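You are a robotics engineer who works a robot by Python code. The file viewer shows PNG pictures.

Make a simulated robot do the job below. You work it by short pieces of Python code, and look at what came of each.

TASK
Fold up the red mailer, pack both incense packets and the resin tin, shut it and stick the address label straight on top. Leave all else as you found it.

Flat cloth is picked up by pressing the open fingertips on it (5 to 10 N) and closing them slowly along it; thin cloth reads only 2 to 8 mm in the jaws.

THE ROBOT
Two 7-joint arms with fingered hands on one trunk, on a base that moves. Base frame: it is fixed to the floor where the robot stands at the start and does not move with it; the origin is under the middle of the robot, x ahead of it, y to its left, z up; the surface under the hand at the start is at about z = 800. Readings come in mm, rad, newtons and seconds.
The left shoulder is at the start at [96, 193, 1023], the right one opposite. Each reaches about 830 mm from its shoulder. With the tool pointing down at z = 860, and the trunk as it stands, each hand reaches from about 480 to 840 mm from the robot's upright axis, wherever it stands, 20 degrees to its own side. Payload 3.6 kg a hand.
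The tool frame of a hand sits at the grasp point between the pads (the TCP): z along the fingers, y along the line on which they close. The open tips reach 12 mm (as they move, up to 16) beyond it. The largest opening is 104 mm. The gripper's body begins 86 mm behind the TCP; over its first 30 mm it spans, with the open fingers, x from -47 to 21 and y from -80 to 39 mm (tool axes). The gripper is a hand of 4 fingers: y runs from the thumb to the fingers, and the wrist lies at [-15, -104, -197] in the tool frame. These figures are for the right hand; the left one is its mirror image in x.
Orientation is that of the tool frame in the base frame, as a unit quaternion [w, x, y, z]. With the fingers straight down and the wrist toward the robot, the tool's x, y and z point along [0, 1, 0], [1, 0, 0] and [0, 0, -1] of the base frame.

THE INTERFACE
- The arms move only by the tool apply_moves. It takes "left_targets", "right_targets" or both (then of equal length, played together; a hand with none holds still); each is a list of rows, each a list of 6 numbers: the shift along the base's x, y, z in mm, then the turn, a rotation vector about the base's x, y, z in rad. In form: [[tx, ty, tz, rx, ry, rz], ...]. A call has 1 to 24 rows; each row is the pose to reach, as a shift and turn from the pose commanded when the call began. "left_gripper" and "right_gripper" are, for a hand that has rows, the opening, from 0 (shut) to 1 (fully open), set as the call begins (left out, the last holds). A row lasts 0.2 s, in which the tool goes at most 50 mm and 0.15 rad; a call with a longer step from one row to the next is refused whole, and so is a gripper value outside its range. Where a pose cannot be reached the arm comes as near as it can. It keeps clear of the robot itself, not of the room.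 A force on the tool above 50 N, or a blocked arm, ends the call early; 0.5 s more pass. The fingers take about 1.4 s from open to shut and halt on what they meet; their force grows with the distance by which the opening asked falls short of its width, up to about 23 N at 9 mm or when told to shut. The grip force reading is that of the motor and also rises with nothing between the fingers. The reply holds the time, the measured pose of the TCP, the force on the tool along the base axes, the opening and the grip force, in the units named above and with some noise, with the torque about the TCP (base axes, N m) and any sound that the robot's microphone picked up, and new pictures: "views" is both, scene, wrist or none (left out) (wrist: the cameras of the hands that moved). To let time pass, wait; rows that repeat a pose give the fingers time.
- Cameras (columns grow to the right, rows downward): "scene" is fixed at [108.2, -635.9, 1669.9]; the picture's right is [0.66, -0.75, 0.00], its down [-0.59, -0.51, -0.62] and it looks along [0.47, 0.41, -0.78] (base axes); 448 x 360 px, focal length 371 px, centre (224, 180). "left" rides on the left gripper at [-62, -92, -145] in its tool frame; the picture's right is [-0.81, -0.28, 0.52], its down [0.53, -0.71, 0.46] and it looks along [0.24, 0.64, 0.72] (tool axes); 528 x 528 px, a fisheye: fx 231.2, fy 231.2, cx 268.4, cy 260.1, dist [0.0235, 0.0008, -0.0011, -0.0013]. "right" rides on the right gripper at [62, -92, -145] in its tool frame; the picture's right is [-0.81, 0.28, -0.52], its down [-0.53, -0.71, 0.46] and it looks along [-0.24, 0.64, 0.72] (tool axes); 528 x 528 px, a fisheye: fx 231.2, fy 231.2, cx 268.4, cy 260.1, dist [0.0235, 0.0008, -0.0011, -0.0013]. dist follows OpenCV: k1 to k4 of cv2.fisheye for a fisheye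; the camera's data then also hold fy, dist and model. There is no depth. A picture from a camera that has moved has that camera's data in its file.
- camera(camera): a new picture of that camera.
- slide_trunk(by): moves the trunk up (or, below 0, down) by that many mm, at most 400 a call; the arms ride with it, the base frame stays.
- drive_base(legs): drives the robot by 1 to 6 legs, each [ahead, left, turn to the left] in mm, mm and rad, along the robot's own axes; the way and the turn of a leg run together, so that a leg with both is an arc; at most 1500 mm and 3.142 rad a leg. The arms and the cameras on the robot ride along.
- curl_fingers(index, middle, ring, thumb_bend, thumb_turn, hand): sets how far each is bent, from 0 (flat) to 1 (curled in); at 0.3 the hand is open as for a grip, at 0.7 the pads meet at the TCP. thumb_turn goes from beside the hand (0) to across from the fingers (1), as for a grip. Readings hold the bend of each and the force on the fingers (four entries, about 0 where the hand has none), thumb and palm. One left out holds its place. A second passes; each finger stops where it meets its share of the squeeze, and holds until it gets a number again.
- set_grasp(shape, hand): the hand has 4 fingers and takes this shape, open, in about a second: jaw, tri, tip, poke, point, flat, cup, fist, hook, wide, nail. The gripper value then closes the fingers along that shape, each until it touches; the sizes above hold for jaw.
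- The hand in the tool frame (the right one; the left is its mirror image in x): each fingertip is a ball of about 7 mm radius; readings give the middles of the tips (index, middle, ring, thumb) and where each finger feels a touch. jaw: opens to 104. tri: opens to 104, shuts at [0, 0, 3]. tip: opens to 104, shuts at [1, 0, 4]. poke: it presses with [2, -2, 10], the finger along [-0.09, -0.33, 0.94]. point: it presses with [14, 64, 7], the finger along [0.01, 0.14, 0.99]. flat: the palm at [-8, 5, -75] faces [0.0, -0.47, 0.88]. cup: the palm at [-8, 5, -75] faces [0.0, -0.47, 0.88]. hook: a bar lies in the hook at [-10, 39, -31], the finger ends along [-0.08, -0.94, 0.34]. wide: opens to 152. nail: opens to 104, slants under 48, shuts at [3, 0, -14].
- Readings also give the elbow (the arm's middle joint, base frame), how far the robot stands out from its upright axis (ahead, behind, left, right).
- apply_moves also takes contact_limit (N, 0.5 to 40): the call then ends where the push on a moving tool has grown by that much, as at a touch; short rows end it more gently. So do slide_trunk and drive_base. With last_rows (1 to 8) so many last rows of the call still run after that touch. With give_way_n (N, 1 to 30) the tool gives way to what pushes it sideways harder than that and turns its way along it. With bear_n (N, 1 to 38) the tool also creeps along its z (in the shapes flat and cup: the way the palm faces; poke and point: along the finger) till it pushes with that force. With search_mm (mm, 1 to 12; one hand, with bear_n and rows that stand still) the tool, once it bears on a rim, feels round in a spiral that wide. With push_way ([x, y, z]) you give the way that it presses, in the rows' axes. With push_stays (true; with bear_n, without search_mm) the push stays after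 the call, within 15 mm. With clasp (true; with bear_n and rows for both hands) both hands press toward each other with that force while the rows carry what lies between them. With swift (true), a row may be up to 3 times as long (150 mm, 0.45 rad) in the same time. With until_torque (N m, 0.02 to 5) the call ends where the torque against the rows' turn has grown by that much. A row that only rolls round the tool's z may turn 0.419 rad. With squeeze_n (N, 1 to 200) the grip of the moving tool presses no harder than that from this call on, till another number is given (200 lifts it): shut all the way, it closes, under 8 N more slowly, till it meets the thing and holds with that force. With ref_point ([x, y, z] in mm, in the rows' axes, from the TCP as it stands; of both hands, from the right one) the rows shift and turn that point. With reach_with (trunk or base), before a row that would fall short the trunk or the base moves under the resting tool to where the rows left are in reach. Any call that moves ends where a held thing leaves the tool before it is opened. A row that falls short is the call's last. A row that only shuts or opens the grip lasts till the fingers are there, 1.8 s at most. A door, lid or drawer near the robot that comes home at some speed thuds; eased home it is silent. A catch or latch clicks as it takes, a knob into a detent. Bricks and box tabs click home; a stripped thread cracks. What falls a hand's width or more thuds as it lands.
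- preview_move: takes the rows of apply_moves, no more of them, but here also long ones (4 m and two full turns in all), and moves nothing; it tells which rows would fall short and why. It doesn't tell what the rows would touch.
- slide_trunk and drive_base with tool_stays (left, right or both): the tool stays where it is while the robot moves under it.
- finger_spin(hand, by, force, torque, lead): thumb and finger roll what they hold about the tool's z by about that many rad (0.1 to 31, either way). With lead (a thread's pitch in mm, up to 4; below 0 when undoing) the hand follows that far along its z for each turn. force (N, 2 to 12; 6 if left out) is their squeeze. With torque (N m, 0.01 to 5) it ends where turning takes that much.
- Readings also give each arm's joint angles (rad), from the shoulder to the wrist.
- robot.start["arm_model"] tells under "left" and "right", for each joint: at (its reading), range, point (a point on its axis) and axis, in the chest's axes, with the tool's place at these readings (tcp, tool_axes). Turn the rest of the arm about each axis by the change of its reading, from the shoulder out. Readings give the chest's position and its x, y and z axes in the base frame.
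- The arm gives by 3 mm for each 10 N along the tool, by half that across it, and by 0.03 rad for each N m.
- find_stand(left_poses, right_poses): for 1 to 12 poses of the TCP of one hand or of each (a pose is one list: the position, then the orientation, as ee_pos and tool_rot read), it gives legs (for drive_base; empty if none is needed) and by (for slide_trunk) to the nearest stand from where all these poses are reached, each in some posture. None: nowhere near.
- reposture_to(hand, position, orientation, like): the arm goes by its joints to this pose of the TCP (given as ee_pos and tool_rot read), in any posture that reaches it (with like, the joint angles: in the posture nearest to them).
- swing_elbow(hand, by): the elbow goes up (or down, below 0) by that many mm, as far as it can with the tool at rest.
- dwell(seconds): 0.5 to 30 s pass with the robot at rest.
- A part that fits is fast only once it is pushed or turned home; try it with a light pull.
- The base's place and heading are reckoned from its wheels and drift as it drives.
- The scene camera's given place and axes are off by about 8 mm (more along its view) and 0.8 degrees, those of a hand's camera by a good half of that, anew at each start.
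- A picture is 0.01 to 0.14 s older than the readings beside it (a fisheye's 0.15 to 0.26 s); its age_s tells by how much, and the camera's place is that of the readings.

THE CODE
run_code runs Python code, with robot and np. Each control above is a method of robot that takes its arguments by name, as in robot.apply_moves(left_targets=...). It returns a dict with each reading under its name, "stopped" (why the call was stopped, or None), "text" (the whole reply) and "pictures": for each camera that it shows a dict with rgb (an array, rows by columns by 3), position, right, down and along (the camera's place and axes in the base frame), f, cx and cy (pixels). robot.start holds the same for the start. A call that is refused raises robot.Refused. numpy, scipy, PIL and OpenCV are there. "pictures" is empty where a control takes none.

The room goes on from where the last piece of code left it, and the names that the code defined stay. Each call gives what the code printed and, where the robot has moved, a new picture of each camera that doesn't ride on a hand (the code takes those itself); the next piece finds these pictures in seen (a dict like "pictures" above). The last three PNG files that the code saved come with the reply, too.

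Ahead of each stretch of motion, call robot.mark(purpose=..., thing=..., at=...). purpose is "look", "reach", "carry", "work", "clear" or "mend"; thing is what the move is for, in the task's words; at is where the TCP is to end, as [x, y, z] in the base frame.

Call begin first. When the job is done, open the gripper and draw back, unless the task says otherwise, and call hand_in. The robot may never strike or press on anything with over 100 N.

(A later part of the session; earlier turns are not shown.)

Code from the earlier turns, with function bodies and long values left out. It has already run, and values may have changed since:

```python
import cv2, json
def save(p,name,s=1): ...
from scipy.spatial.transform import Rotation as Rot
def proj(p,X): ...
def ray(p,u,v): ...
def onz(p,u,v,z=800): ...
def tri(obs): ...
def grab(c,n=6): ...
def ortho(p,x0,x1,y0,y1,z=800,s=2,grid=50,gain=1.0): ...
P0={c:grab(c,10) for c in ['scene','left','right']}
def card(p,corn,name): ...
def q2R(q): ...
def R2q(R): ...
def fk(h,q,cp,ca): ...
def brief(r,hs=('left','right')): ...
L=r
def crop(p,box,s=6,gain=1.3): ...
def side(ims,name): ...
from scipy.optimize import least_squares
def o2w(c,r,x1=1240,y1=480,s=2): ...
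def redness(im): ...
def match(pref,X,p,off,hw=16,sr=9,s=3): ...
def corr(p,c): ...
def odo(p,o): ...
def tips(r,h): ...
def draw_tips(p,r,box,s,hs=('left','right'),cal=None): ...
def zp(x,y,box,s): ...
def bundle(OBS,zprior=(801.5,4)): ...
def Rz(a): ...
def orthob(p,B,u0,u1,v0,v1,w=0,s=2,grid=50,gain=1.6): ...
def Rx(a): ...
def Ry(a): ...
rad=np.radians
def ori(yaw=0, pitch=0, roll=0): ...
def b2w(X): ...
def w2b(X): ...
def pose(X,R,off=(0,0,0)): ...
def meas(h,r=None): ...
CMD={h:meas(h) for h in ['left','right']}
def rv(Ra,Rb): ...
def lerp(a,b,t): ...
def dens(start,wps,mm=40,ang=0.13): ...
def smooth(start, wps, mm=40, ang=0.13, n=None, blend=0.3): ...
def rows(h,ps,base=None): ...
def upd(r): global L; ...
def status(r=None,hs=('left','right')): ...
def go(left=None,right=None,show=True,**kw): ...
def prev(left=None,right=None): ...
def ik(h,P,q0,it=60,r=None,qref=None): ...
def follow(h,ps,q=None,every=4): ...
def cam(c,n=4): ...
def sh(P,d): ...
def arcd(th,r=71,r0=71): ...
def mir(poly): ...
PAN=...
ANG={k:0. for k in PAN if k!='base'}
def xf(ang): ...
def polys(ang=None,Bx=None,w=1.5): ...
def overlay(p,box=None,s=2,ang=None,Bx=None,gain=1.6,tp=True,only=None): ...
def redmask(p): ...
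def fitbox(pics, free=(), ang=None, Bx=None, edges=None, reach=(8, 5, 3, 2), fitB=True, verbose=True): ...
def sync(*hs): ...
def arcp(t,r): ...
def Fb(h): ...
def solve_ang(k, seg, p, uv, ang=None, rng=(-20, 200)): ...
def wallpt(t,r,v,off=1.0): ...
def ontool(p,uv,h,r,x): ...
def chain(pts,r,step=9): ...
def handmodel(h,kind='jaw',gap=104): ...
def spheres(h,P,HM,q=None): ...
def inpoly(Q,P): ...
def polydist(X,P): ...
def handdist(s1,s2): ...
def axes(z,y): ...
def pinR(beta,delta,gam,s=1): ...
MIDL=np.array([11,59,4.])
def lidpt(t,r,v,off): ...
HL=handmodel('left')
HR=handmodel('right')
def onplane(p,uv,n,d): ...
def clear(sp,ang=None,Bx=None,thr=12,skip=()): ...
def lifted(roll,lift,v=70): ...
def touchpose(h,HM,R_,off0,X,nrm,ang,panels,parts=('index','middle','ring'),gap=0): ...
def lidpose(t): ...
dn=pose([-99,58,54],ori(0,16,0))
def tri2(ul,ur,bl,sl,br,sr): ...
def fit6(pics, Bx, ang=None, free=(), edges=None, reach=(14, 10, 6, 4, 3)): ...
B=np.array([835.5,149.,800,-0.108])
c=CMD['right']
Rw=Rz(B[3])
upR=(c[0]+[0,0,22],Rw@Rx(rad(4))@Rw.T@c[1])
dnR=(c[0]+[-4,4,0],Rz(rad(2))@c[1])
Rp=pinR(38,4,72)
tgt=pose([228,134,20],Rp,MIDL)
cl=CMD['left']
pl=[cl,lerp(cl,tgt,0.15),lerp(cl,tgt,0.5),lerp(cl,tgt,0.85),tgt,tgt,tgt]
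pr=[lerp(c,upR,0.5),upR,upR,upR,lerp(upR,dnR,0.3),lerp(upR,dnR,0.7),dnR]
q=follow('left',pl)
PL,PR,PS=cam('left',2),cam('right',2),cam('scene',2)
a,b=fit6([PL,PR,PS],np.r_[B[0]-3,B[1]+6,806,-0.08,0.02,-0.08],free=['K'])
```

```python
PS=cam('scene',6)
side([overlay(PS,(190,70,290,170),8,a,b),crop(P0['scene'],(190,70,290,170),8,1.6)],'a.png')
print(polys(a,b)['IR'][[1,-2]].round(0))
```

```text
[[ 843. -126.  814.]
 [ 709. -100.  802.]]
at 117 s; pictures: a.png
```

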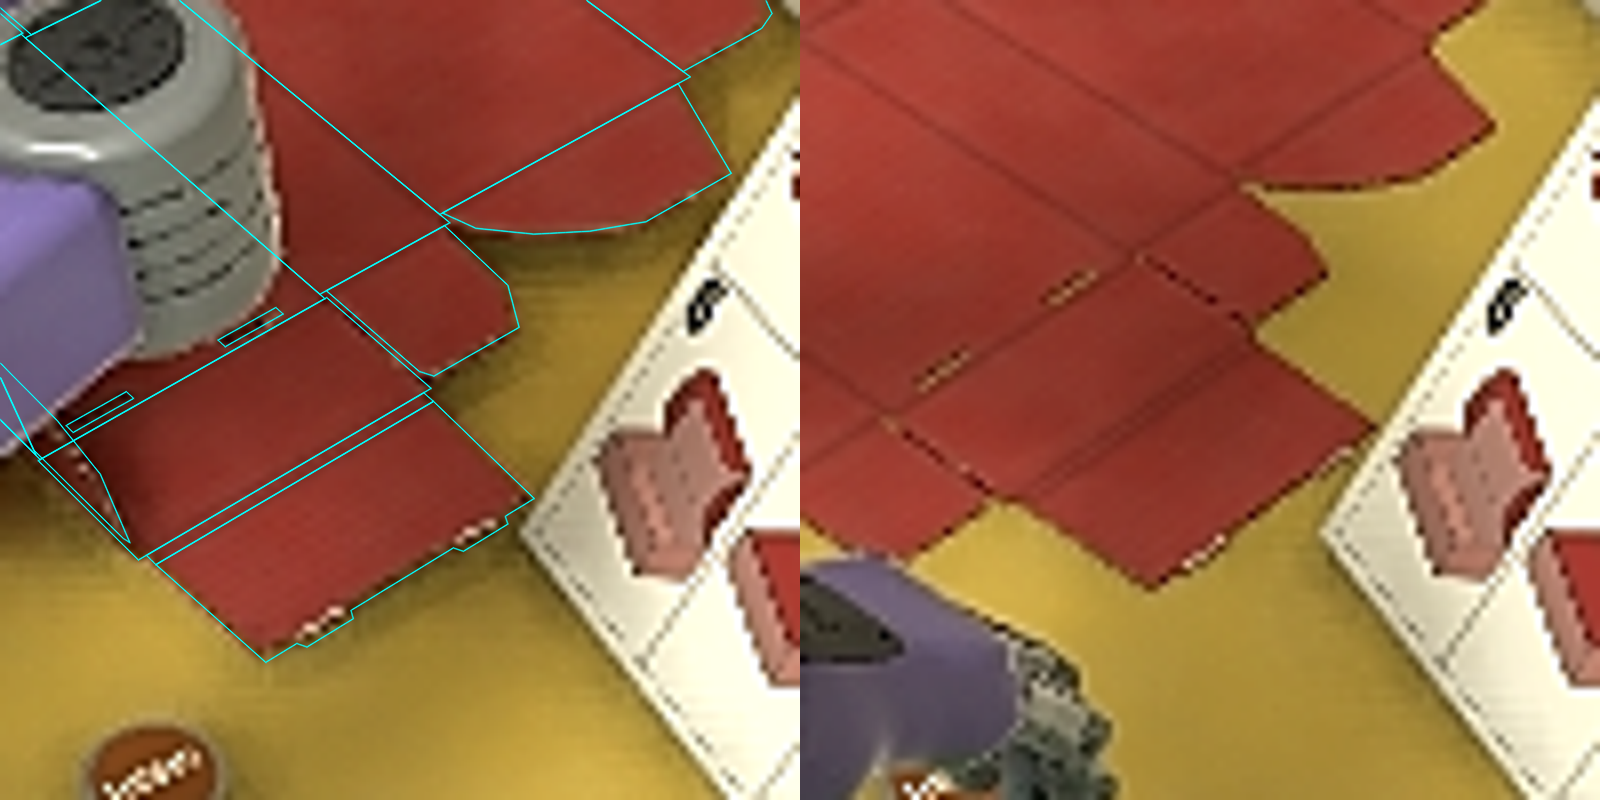

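```python
sync(); d=np.array([-10,25,0.])
robot.mark(purpose='work',thing='red mailer: shift it clear of the card and hold its base',at=(CMD['right'][0]+d).tolist())
go(left=[(CMD['left'][0]+d*t,CMD['left'][1]) for t in (.25,.6,.9,1)],right=[(CMD['right'][0]+d*t,CMD['right'][1]) for t in (.25,.6,.9,1)],show=False)
B=np.array([b[0]-10,b[1]+25,800,b[3]])
hold=pose([-60,40,15],ori(0,-3))
c=CMD['right']
pr=[c,c,c]+smooth(c,[pose([-68,48,40],ori(0,3)),hold],mm=9)
follow('right',pr); print(clear(spheres('right',hold,HR)))
go(right=pr,right_gripper=1.0)
go(right=[CMD['right']]*4,bear_n=20,push_stays=True)
PL,PR,PS=cam('left',1),cam('right',1),cam('scene',2)
ANG['K']=10
a,b=fitbox([PL,PR,PS],free=['K'],reach=(10,6,4,3,2))
side([overlay(PL,(130,160,430,460),3,a,b),overlay(PR,(30,60,430,460),2.25,a,b)],'a.png')
```

```text
right 3 [ 2.3  -0.04 -1.65  1.9  -2.32  1.75 -1.26] e=0,0.00 elb [-109. -248.  249.] wr [-219.   18.  221.]
right 7 [ 2.23 -0.02 -1.59  1.73 -2.16  1.73 -1.31] e=0,0.00 elb [-106. -256.  228.] wr [-164.   27.  222.]
right 8 [ 2.21 -0.   -1.59  1.71 -2.15  1.71 -1.33] e=0,0.00 elb [-105. -260.  222.] wr [-154.   25.  217.]
index-table:1 index-base:-1 middle-table:0 middle-base:-2 ring-table:4 ring-base:2 thumb-table:8 thumb-F:1 thenar-F:-3
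t=125.7 stopped=None
 left: box=[218.1 153.5  79.7] err=[-3.8 -0.4 -0.9] rerr=0.003 F=[ 0.1  0.3 -0.5] T=[-0.06, -0.01, 0.04] gap=103.8 ff=[0.0, 0.8, 0.0, 0.1, 0.1, 0.1]
   tips=[[232.4, 168.5, 24.1], [221.0, 156.3, 18.5], [205.4, 148.9, 15.0], [210.9, 139.4, 135.9]] q=[1.75, 0.48, -0.46, 0.92, 1.24, -1.23, 2.07] elb=[-217.  220.  120.]
 right: box=[-59.6  40.   16.7] err=[ 0.4 -0.   1.7] rerr=0.003 F=[-1.1  1.7  4.3] T=[-0.08, -0.28, 0.07] gap=97.7 ff=[0.0, 4.2, 0.1, 0.0, 0.5, 0.1]
   tips=[[-1.9, 46.6, 11.6], [-1.8, 30.1, 10.0], [0.8, 12.3, 14.3], [-119.5, 40.3, 17.2]] q=[2.22, -0.0, -1.59, 1.71, -2.14, 1.71, -1.33] elb=[-104. -262.  225.]
 | left_touch: [-, [10.3, 54.4, 3.0], -, -]
 | right_touch: [-, [-10.2, 61.4, 12.2], -, [4.9, -32.1, -51.0]]
 | right joints allow a turn about the tool's z of: [1.047, -1.396]
t=127.3 stopped=None
 left: box=[219.3 154.3  81.1] err=[-2.6  0.4  0.5] rerr=0.003 F=[-0.7  0.3 -1.4] T=[-0.03, 0.0, 0.03] gap=103.8 ff=[0.0, 1.1, 0.0, 0.1, 0.0, 0.0]
   tips=[[233.8, 169.5, 25.6], [222.8, 157.1, 20.3], [206.7, 149.9, 16.3], [211.9, 140.1, 137.3]] q=[1.75, 0.48, -0.46, 0.91, 1.24, -1.22, 2.07] elb=[-215.  221.  121.]
 right: box=[-61.1  41.4  14.5] err=[0. 0. 0.] rerr=0.000 F=[-3.8 -0.  19.4] T=[-0.43, -1.1, 0.0] gap=97.4 ff=[0.0, 19.8, 0.0, 0.0, 0.0, 0.1]
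   tips=[[-3.2, 47.9, 11.2], [-1.7, 30.2, 10.2], [-0.8, 13.6, 14.0], [-121.0, 41.9, 13.1]] q=[2.22, -0.01, -1.61, 1.72, -2.18, 1.71, -1.31] elb=[-105. -258.  222.]
 | left_mean force: [0.65, -0.11, -0.92]
 | left_touch: [-, [9.7, 53.5, 3.0], -, -]
 | right_mean force: [-2.74, 1.42, 15.14]
 | right_still pressing with: 20
 | right_touch: [-, [-9.6, 62.0, 10.9], -, -]
 | right joints allow a turn about the tool's z of: [1.047, -1.396]
n [121, 208, 234] med 0.38 B [817.1102 168.2529 800.      -0.1999] {'K': np.float64(8.1)}
at 130 s; pictures: scene, a.png
```

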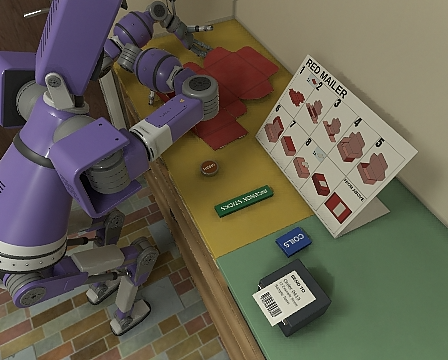

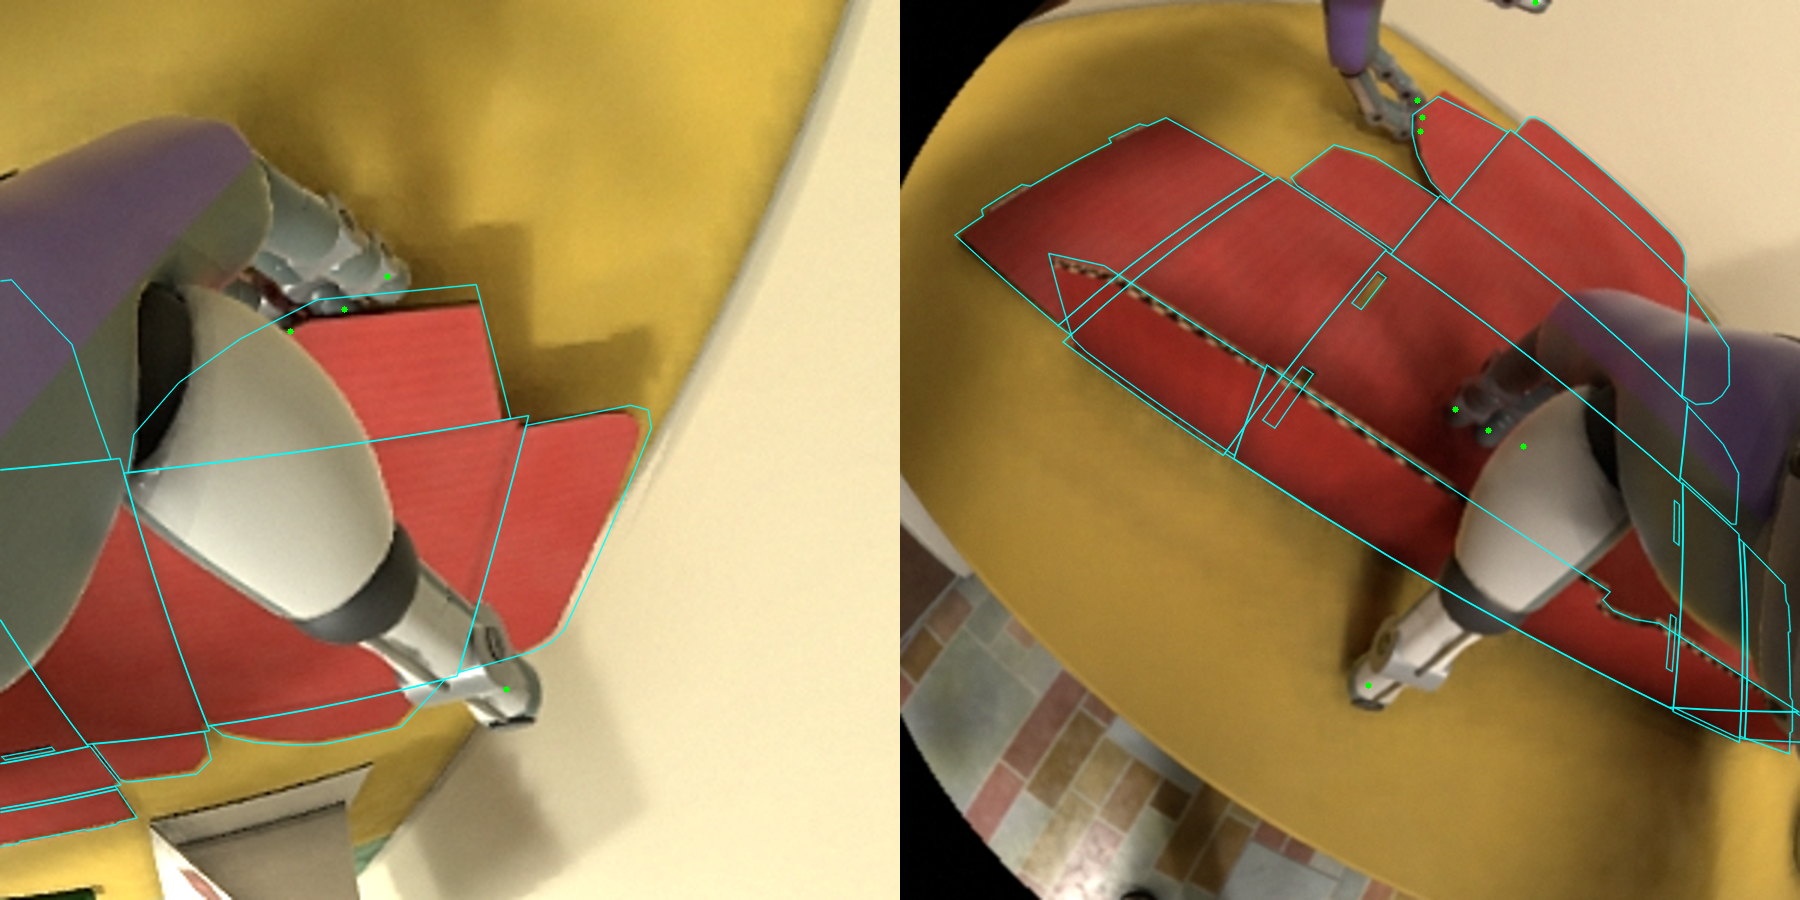

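```python
B=b; ANG['K']=8; sync('left')
cl=CMD['left']
t1=pose([224,153,21],pinR(33,0,86),MIDL); t2=pose([231,137,21],pinR(30,-2,86),MIDL)
pl=smooth(cl,[t1,t2],mm=7,ang=0.1)
q=follow('left',pl); print(clear(spheres('left',t2,HL,q)))
robot.mark(purpose='reach',thing='lid of the red mailer',at=t2[0].tolist())
go(left=pl)
PL,PR,PS=cam('left',1),cam('right',1),cam('scene',2)
a,b=fitbox([PL,PR,PS],free=['K'],reach=(10,6,4,3,2))
side([overlay(PL,(130,160,430,460),3,a,b),overlay(PR,(30,60,430,460),2.25,a,b)],'a.png')
```

```text
left 2 [ 1.99  0.36 -0.43  0.33  1.38 -1.41  1.72] e=23,0.02 elb [-172.  170.  225.] wr [ 84. 299. 185.]
left 3 [ 1.99  0.35 -0.42  0.33  1.39 -1.42  1.71] e=30,0.02 elb [-172.  169.  223.] wr [ 85. 295. 182.]
left 4 [ 1.98  0.34 -0.41  0.33  1.4  -1.43  1.7 ] e=34,0.02 elb [-171.  167.  222.] wr [ 87. 291. 180.]
index-dL:-7 middle-table:6 middle-dL:-7 ring-table:7 ring-dL:-8
t=131.7 stopped=None
 left: box=[223.3 158.5  80.9] err=[-11.1  12.6   0.5] rerr=0.139 F=[-0.5  1.6 -1.4] T=[-0.01, -0.03, -0.02] gap=103.4 ff=[0.2, 0.6, 0.5, 0.0, 0.0, 0.0]
   tips=[[234.6, 165.4, 23.0], [222.0, 153.7, 20.1], [207.1, 147.3, 18.3], [219.1, 151.9, 138.8]] q=[2.04, 0.34, -0.43, 0.24, 1.35, -1.32, 1.68] elb=[-177.  183.  196.]
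 right: box=[-62.4  43.4  14.8] err=[-0.2 -0.   0.3] rerr=0.004 F=[-3.6 -0.7 19.1] T=[-0.42, -1.12, -0.06] gap=97.9 ff=[0.0, 19.8, 0.0, 0.0, 0.0, 0.0]
   tips=[[-4.6, 50.4, 11.7], [-3.1, 32.6, 9.3], [-1.8, 16.1, 14.6], [-122.3, 43.4, 13.2]] q=[2.22, -0.01, -1.61, 1.72, -2.18, 1.71, -1.31] elb=[-105. -256.  225.]
 | left_touch: [-, [12.1, 51.8, 4.2], -, -]
 | left hand out of reach, approached as far as the arm can: row 3 (row 3: the arm is stretched; short by 6.0 mm and 0.087 rad)
 | right_still pressing with: 20
 | right_touch: [-, [-10.2, 61.8, 11.0], -, -]
 | left joints allow a turn about the tool's z of: [0.0, 0.0]
n [111, 204, 227] med 0.38 B [817.0159 167.4798 800.      -0.2014] {'K': np.float64(9.1)}
at 134 s; pictures: scene, a.png
```

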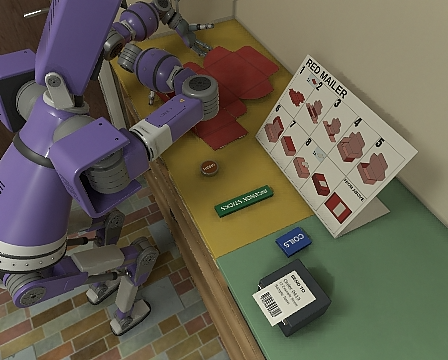

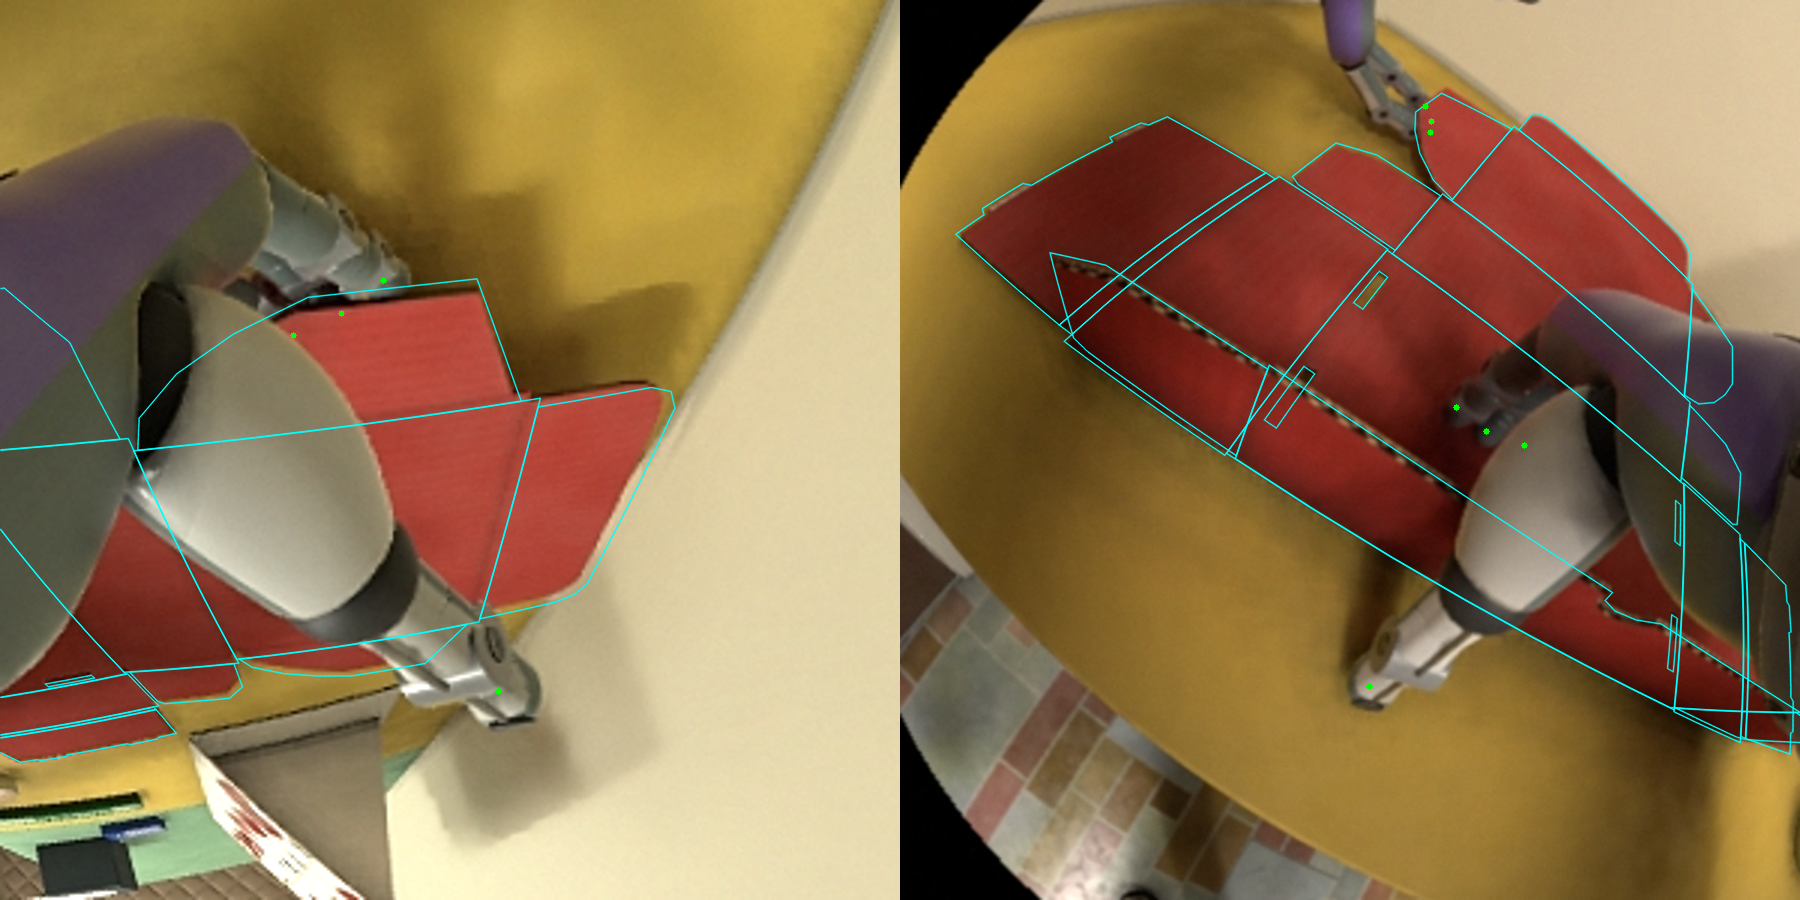

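```python
B=b; ANG['K']=9; sync('left')
cl=CMD['left']; Rb=Rz(B[3]).T@cl[1]; print('z',Rb[:,2].round(2),'y',Rb[:,1].round(2))
t2=pose([231,138,22],pinR(42,1,76),MIDL)
pl=smooth(cl,[t2],mm=6,ang=0.06)
q=follow('left',pl,every=2); print(clear(spheres('left',t2,HL,q))); prev(left=pl)
KEY=np.array([(10,42,1,76),(30,36,3,64),(50,30,6,52),(70,24,9,42),(90,16,12,36),(110,10,15,32),(125,5,18,28),(145,0,24,22),(160,0,28,20)])
def lidpose(t,v=136,r=158):
    be,de,ga=[np.interp(t,KEY[:,0],KEY[:,i]) for i in (1,2,3)]
    return touchpose('left',HL,pinR(be,de,ga),MIDL,lidpt(t,r,v,0),lidpt(t,0,0,1)-lidpt(t,0,0,0),dict(ANG,K=t),['dL','lid'])
sR=spheres('right',meas('right'),HR,L['right_joint angles'])
for t in [18,30,50,70,90,110,120,130,145,155]:
    P=lidpose(t); q,e,er,pts=ik('left',P,q); A=dict(ANG,K=t); sp=spheres('left',P,HL,q)
    print(t,q.round(2),round(e),'tip',w2b(P[0]+P[1]@MIDL).round(0),'elb',w2b(pts[3]).round(0),clear(sp,A),'| R:',clear({k:v for k,v in sR.items()},A,skip=['base','F']).replace('table','t'),handdist(sp,sR))
```

```text
z [ 0.59 -0.8  -0.02] y [ 0.09  0.09 -0.99]
left 1 [ 1.87  0.4  -0.43  0.62  1.33 -1.28  1.91] e=0,0.00 elb [-196.  200.  150.] wr [ 79. 282. 187.]
left 3 [ 1.79  0.42 -0.44  0.78  1.29 -1.22  2.03] e=0,0.00 elb [-205.  204.  130.] wr [ 73. 263. 186.]
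index-dL:-8 middle-table:8 middle-dL:-6 ring-table:7 ring-dL:-7
every row is in reach
left fingertips at the last pose, as now bent (base frame): [[1086.0, 265.0, 824.0], [1071.0, 257.0, 821.0], [1055.0, 251.0, 817.0], [1063.0, 251.0, 939.0]]
18 [ 1.79  0.42 -0.45  0.81  1.28 -1.21  1.97] 0 tip [233. 136.  24.] elb [-205.  204.  129.] index-dL:0 middle-table:11 middle-dL:9 ring-table:8 ring-dL:4 | R: index-t:3 middle-t:2 ring-t:6 thumb-t:5 (30, 'elbow', 'cam')
30 [ 1.78  0.46 -0.46  0.94  1.27 -1.23  1.94] 0 tip [227. 136.  52.] elb [-212.  215.  128.] index-dL:0 middle-dL:8 ring-dL:3 | R: index-t:3 middle-t:2 ring-t:6 thumb-t:5 (42, 'elbow', 'cam')
50 [ 1.73  0.57 -0.46  1.22  1.27 -1.26  1.86] 0 tip [203. 136. 100.] elb [-234.  241.  122.] index-dL:0 middle-dL:7 ring-dL:2 | R: index-t:3 middle-t:2 ring-t:6 thumb-t:5 (75, 'elbow', 'cam')
70 [ 1.64  0.7  -0.4   1.49  1.32 -1.27  1.76] 0 tip [159. 136. 139.] elb [-268.  271.  114.] index-dL:0 middle-dL:8 ring-dL:0 | R: index-t:3 middle-t:2 ring-t:6 thumb-t:5 (77, 'forearm', 'cam')
90 [ 1.54  0.82 -0.3   1.67  1.48 -1.3   1.59] 0 tip [103. 136. 159.] elb [-305.  297.  110.] index-dL:7 ring-dL:0 | R: index-t:3 middle-t:2 ring-t:6 thumb-t:5 (95, 'forearm', 'cam')
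110 [ 1.37  0.95 -0.17  1.84  1.63 -1.3   1.47] 0 tip [ 43. 136. 158.] elb [-353.  320.  105.] ring-dL:0 forearm-handle:33 | R: index-t:3 middle-t:2 ring-t:6 thumb-t:5 (69, 'thumb', 'wrist')
120 [ 1.25  1.01 -0.08  1.91  1.7  -1.29  1.36] 0 tip [ 15. 136. 150.] elb [-379.  327.  101.] ring-dL:0 forearm-handle:29 | R: index-t:3 middle-t:2 ring-t:6 thumb-t:5 forearm-tuck:-4 (46, 'thumb', 'wrist')
130 [ 1.1   1.05  0.02  1.97  1.76 -1.27  1.25] 0 tip [ -9. 136. 137.] elb [-405.  332.   97.] ring-dL:0 forearm-handle:30 | R: index-t:3 middle-t:2 ring-t:6 thumb-t:5 palm-lid:8 wrist-tuck:-3 forearm-lid:8 forearm-tuck:-52 (22, 'thumb', 'cam')
145 [ 0.87  1.07  0.19  2.04  1.8  -1.26  1.07] 0 tip [-42. 136. 111.] elb [-440.  332.   88.] ring-dL:0 thumb-tuck:8 forearm-handle:38 | R: index-t:3 index-lid:-7 middle-t:2 middle-K:5 middle-lid:-8 ring-t:6 ring-K:8 ring-lid:-8 thumb-t:5 thenar-lid:-6 thenar-tuck:6 palm-lid:-4 palm-tuck:1 flange-lid:-13 flange-tuck:-23 wrist-tuck:-10 cam-tuck:-10 forearm-tuck:-9 (-13, 'thumb', 'cam')
155 [ 0.71  1.04  0.31  2.11  1.77 -1.25  1.01] 0 tip [-59. 136.  89.] elb [-463.  327.   76.] ring-dL:0 | R: index-t:3 index-K:12 index-lid:-5 middle-t:2 middle-K:-1 middle-lid:-8 ring-t:6 ring-K:-1 ring-lid:-5 thumb-t:5 thumb-lid:7 thenar-lid:-8 thenar-tuck:12 (7, 'thumb', 'cam')
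at 137 s; pictures: scene
```

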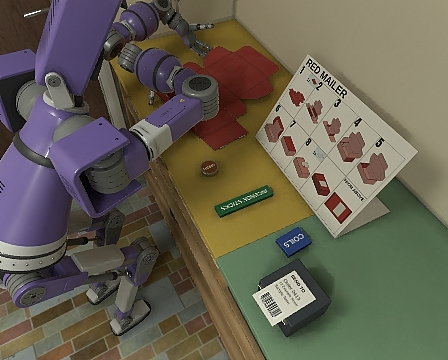

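```python
pl=smooth(cl,[t2],mm=6,ang=0.06)+[lidpose(t) for t in [20,25,31,38,45,52,58,62]]
robot.mark(purpose='work',thing='back wall of the red mailer',at=pl[-1][0].tolist())
go(left=pl)
PL,PR,PS=cam('left',1),cam('right',1),cam('scene',2)
ANG['K']=55
a,b=fitbox([PL,PR,PS],free=['K','lid'],reach=(10,6,4,3,2))
side([overlay(PL,(100,130,460,490),2.5,a,b),overlay(PR,(30,0,430,400),2.25,a,b)],'a.png')
```

```text
t=140.1 stopped=None
 left: box=[150.2 119.4 175.7] err=[-1.5  0.3  0.4] rerr=0.010 F=[ 0.1  0.3 -2.2] T=[0.08, -0.03, -0.04] gap=101.9 ff=[0.1, 0.3, 2.6, 0.0, 0.1, 0.1]
   tips=[[187.6, 140.6, 136.4], [177.2, 137.1, 123.7], [164.8, 136.7, 112.2], [118.2, 94.7, 217.9]] q=[1.71, 0.67, -0.48, 1.39, 1.32, -1.24, 1.83] elb=[-256.  266.  122.]
 right: box=[-59.6  42.4  13.5] err=[ 2.7 -1.8 -1. ] rerr=0.011 F=[ 0.9 -2.5 19.8] T=[-0.45, -1.23, -0.18] gap=97.9 ff=[0.0, 19.9, 0.1, 0.1, 0.0, 0.0]
   tips=[[-1.7, 48.9, 10.7], [0.7, 31.3, 9.6], [0.8, 14.6, 13.6], [-118.3, 42.7, 12.0]] q=[2.22, -0.01, -1.61, 1.72, -2.18, 1.72, -1.3] elb=[-104. -255.  223.]
 | left_touch: [-, -, [30.1, 55.7, 0.0], -]
 | right_still pressing with: 20
 | right_touch: [-, [-9.4, 64.0, 11.0], -, -]
 | left joints allow a turn about the tool's z of: [2.269, -0.873]
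n [115, 187, 144] med 0.5 B [820.6669 168.3654 800.      -0.2351] {'K': np.float64(40.9), 'lid': np.float64(24.5)}
at 143 s; pictures: scene, a.png
```

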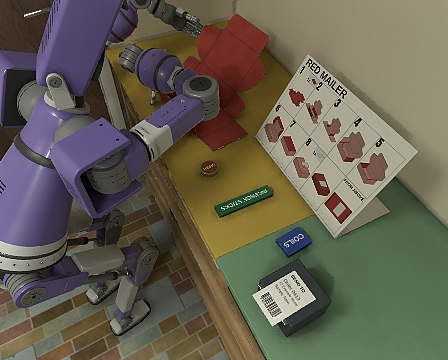

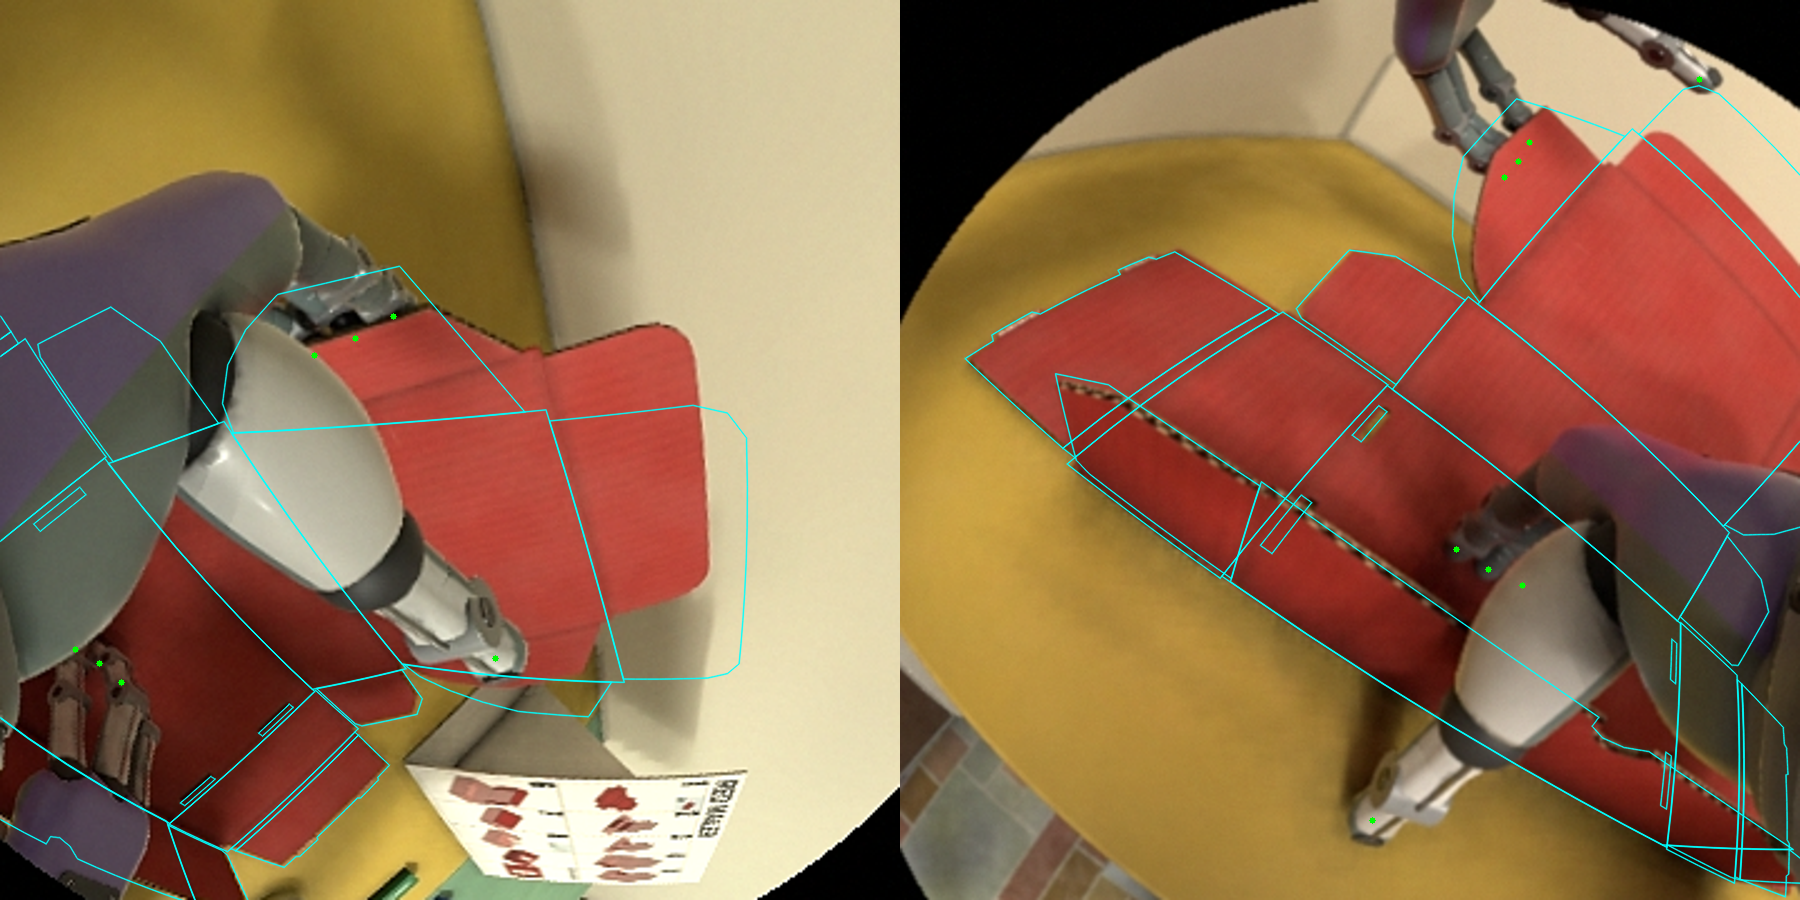

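```python
def fitpts(obs,free,ang=None,Bx=None,fitB=False):
    # obs: (picture, panel, flat (u,v), pixel)
    ang=dict(ang or ANG); Bx=np.array(B if Bx is None else Bx,float)
    def un(x):
        a=dict(ang); b=Bx.copy()
        for i,k in enumerate(free): a[k]=ang[k]+x[i]
        if fitB: b[[0,1,3]]+=x[len(free):]*[1,1,.01]
        return a,b
    def res(x):
        a,b=un(x); T=xf(a)
        return np.r_[np.concatenate([proj(p,Rz(b[3])@(T[k][0]@np.array([*uv,1.2])+T[k][1])+b[:3])-px for p,k,uv,px in obs]),x*0.003]
    s=least_squares(res,np.zeros(len(free)+3*fitB)); a,b=un(s.x)
    print({k:round(float(a[k]),1) for k in free},b.round(3) if fitB else '',s.fun[:2*len(obs)].round(1)); return a,b
B=b
zl=lambda x,y: zp(x,y,(100,130),2.5); zr=lambda x,y: zp(x-900,y,(30,0),2.25)
a,_=fitpts([(PL,'dL',(263,167),zl(430,308)),(PR,'dL',(263,167),zr(1548,108)),(PL,'lid',(293.5,106),zl(538,350)),(PR,'lid',(293.5,106),zr(1612,165)),(PR,'eKL',(127.5,183),zr(1350,250)),(PL,'lid',(293.5,-101),zl(610,615))],['K','lid','dL'],a)
ANG.update(a)
side([overlay(PL,(100,130,460,490),2.5),overlay(PR,(30,0,430,400),2.25)],'a.png')
```

```text
{'K': 37.6, 'lid': 12.0, 'dL': 41.7}  [-1.   1.2 -1.9 -0.9  2.3 -4.1 -2.2 -2.9 -0.7  1.1  3.6 -0.2]
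at 143 s; pictures: a.png
```

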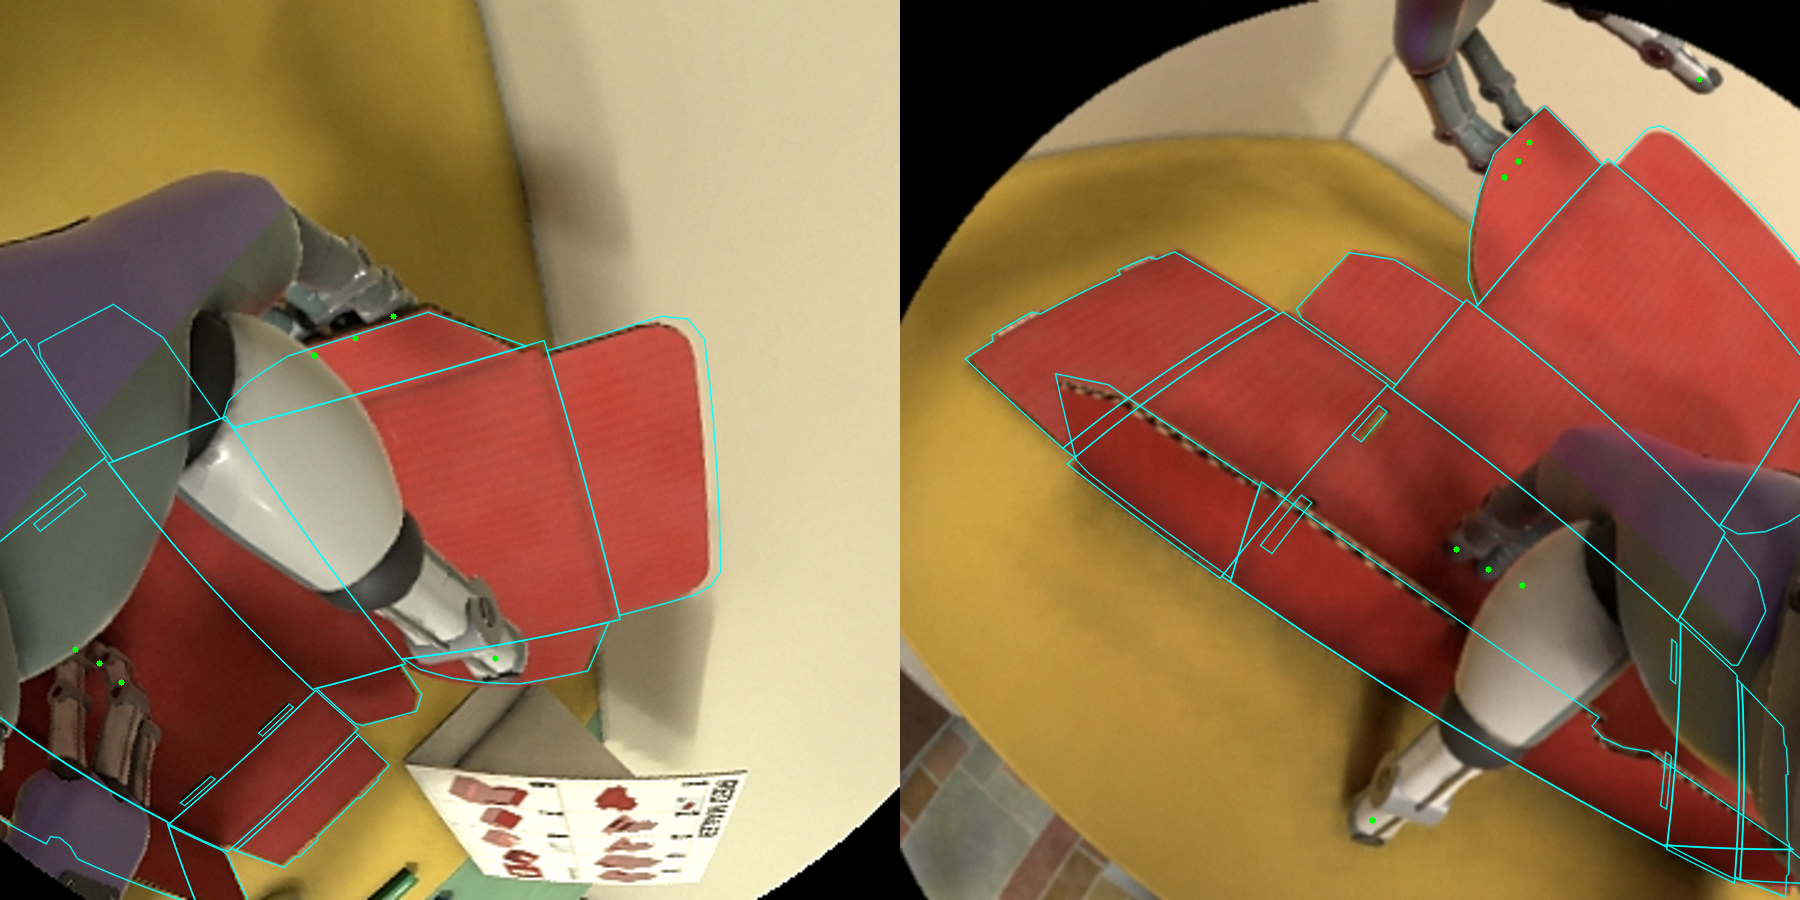

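```python
sync('left'); RINGL=np.array([28.4,59.7,-0.8])
cl=CMD['left']; X0=w2b(cl[0]+cl[1]@RINGL); K0=38.
def aboutK(X,dk): 
    p=np.array([74.5,0,1.2]); return p+Rot.from_rotvec([0,-rad(dk),0]).as_matrix()@(X-p)
KEY2=np.array([(38,27,8,46),(55,24,9,40),(75,18,11,34),(95,12,14,30),(110,8,17,27),(130,3,22,22),(155,0,26,18)])
def lidpose2(K,dv=None,dr=0):
    be,de,ga=[np.interp(K,KEY2[:,0],KEY2[:,i]) for i in (1,2,3)]
    X=aboutK(X0,K-K0); X[1]-=np.interp(K,[38,80,150],[0,7,10]) if dv is None else dv
    return pose(X,pinR(be,de,ga),RINGL)
print(X0, np.degrees(np.linalg.norm(rv(cl[1],lidpose2(38)[1]))))
q=np.array(L['left_joint angles']); sR=spheres('right',meas('right'),HR,L['right_joint angles'])
for t in [45,60,80,100,110,125,140,150]:
    P=lidpose2(t); q,e,er,pts=ik('left',P,q); A=dict(ANG,K=t); sp=spheres('left',P,HL,q)
    print(t,q.round(2),round(e),'elb',w2b(pts[3]).round(0),clear(sp,A),'| R:',clear({k:v for k,v in sR.items() if k in('forearm','wrist','cam','flange','palm')},A),handdist(sp,sR))
```

```text
[155.3157 140.4441 113.2629] 1.8381207894903857
45 [ 1.68  0.71 -0.45  1.46  1.36 -1.25  1.77] 0 elb [-278.  262.  120.] index-dL:-1 middle-dL:-3 ring-dL:-6 | R:  (81, 'forearm', 'cam')
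60 [ 1.59  0.8  -0.39  1.63  1.42 -1.23  1.72] 0 elb [-307.  280.  112.] index-dL:1 middle-dL:-4 ring-dL:-8 | R:  (86, 'forearm', 'cam')
80 [ 1.43  0.91 -0.28  1.8   1.55 -1.2   1.57] 0 elb [-350.  300.  105.] index-dL:1 middle-dL:-5 ring-dL:-8 | R:  (96, 'thumb', 'wrist')
100 [ 1.24  1.02 -0.15  1.92  1.68 -1.17  1.39] 0 elb [-396.  314.  101.] index-lid:8 index-dL:2 middle-dL:-6 ring-dL:-8 forearm-handle:37 | R:  (50, 'thumb', 'wrist')
110 [ 1.11  1.06 -0.07  1.97  1.74 -1.15  1.29] 0 elb [-419.  318.   99.] index-lid:6 index-dL:2 middle-dL:-6 ring-dL:-7 forearm-handle:38 | R: forearm-tuck:1 (34, 'thumb', 'cam')
125 [ 0.91  1.1   0.05  2.03  1.79 -1.12  1.11] 0 elb [-450.  319.   94.] index-lid:3 index-dL:1 middle-lid:10 middle-dL:-7 ring-dL:-7 forearm-handle:45 | R: palm-lid:7 flange-tuck:-1 wrist-tuck:-14 forearm-lid:7 forearm-tuck:-56 (4, 'thumb', 'cam')
140 [ 0.73  1.08  0.16  2.07  1.8  -1.11  0.95] 0 elb [-474.  314.   82.] index-lid:0 index-dL:0 middle-lid:9 middle-dL:-8 ring-dL:-6 thumb-tuck:12 | R: palm-lid:1 palm-tuck:7 flange-lid:-5 flange-tuck:-11 wrist-tuck:5 cam-tuck:-2 forearm-tuck:11 (21, 'thumb', 'cam')
150 [ 0.64  1.05  0.19  2.07  1.79 -1.1   0.86] 0 elb [-485.  308.   72.] index-lid:-1 index-dL:-1 middle-lid:8 middle-dL:-9 ring-eFL:4 ring-dL:-6 thumb-tuck:-3 | R:  (44, 'thumb', 'cam')
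at 143 s; pictures: none, as the robot has not moved
```

```python
pl=[lidpose2(t) for t in [43,49,56,63,70,77,84,90,95,98]]
go(left=pl)
PL,PR,PS=cam('left',1),cam('right',1),cam('scene',2)
ANG['K']=100
a,b=fitbox([PL,PR,PS],reach=(8,6,4,3,2),edges=['base','IL','IR','SL','SR','F','eFL'])
B=b
side([overlay(PL,(60,100,500,528),2),overlay(PR,(30,0,470,428),2)],'a.png')
```

```text
t=147.1 stopped=None
 left: box=[-15.3 110.8 176.8] err=[ 3.8 -0.3 -0.8] rerr=0.007 F=[-0.5  2.2  2. ] T=[0.12, -0.16, 0.05] gap=103.9 ff=[0.0, 0.0, 3.0, 0.0, 0.1, 0.0]
   tips=[[37.2, 123.3, 155.0], [30.0, 125.9, 140.8], [22.4, 130.5, 127.3], [-65.0, 92.8, 201.7]] q=[1.28, 1.0, -0.18, 1.9, 1.66, -1.18, 1.4] elb=[-385.  308.  100.]
 right: box=[-61.6  38.7  15.1] err=[ 5.5 -1.7  0.6] rerr=0.012 F=[ 5.3 -1.5 20.5] T=[-0.45, -1.21, -0.05] gap=97.6 ff=[0.0, 19.8, 0.1, 0.0, 0.0, 0.0]
   tips=[[-4.0, 47.3, 12.5], [-2.3, 30.3, 11.0], [-0.2, 13.1, 15.3], [-120.3, 36.9, 13.4]] q=[2.22, -0.01, -1.61, 1.72, -2.18, 1.71, -1.31] elb=[ -97. -263.  222.]
 | left_touch: [-, -, [28.8, 56.1, 3.7], -]
 | right_still pressing with: 20
 | right_touch: [-, [-10.4, 62.0, 10.3], -, -]
 | left joints allow a turn about the tool's z of: [2.618, -2.094]
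n [64, 151, 72] med 0.41 B [819.8129 167.9444 800.      -0.2314] {}
at 150 s; pictures: scene, a.png
```

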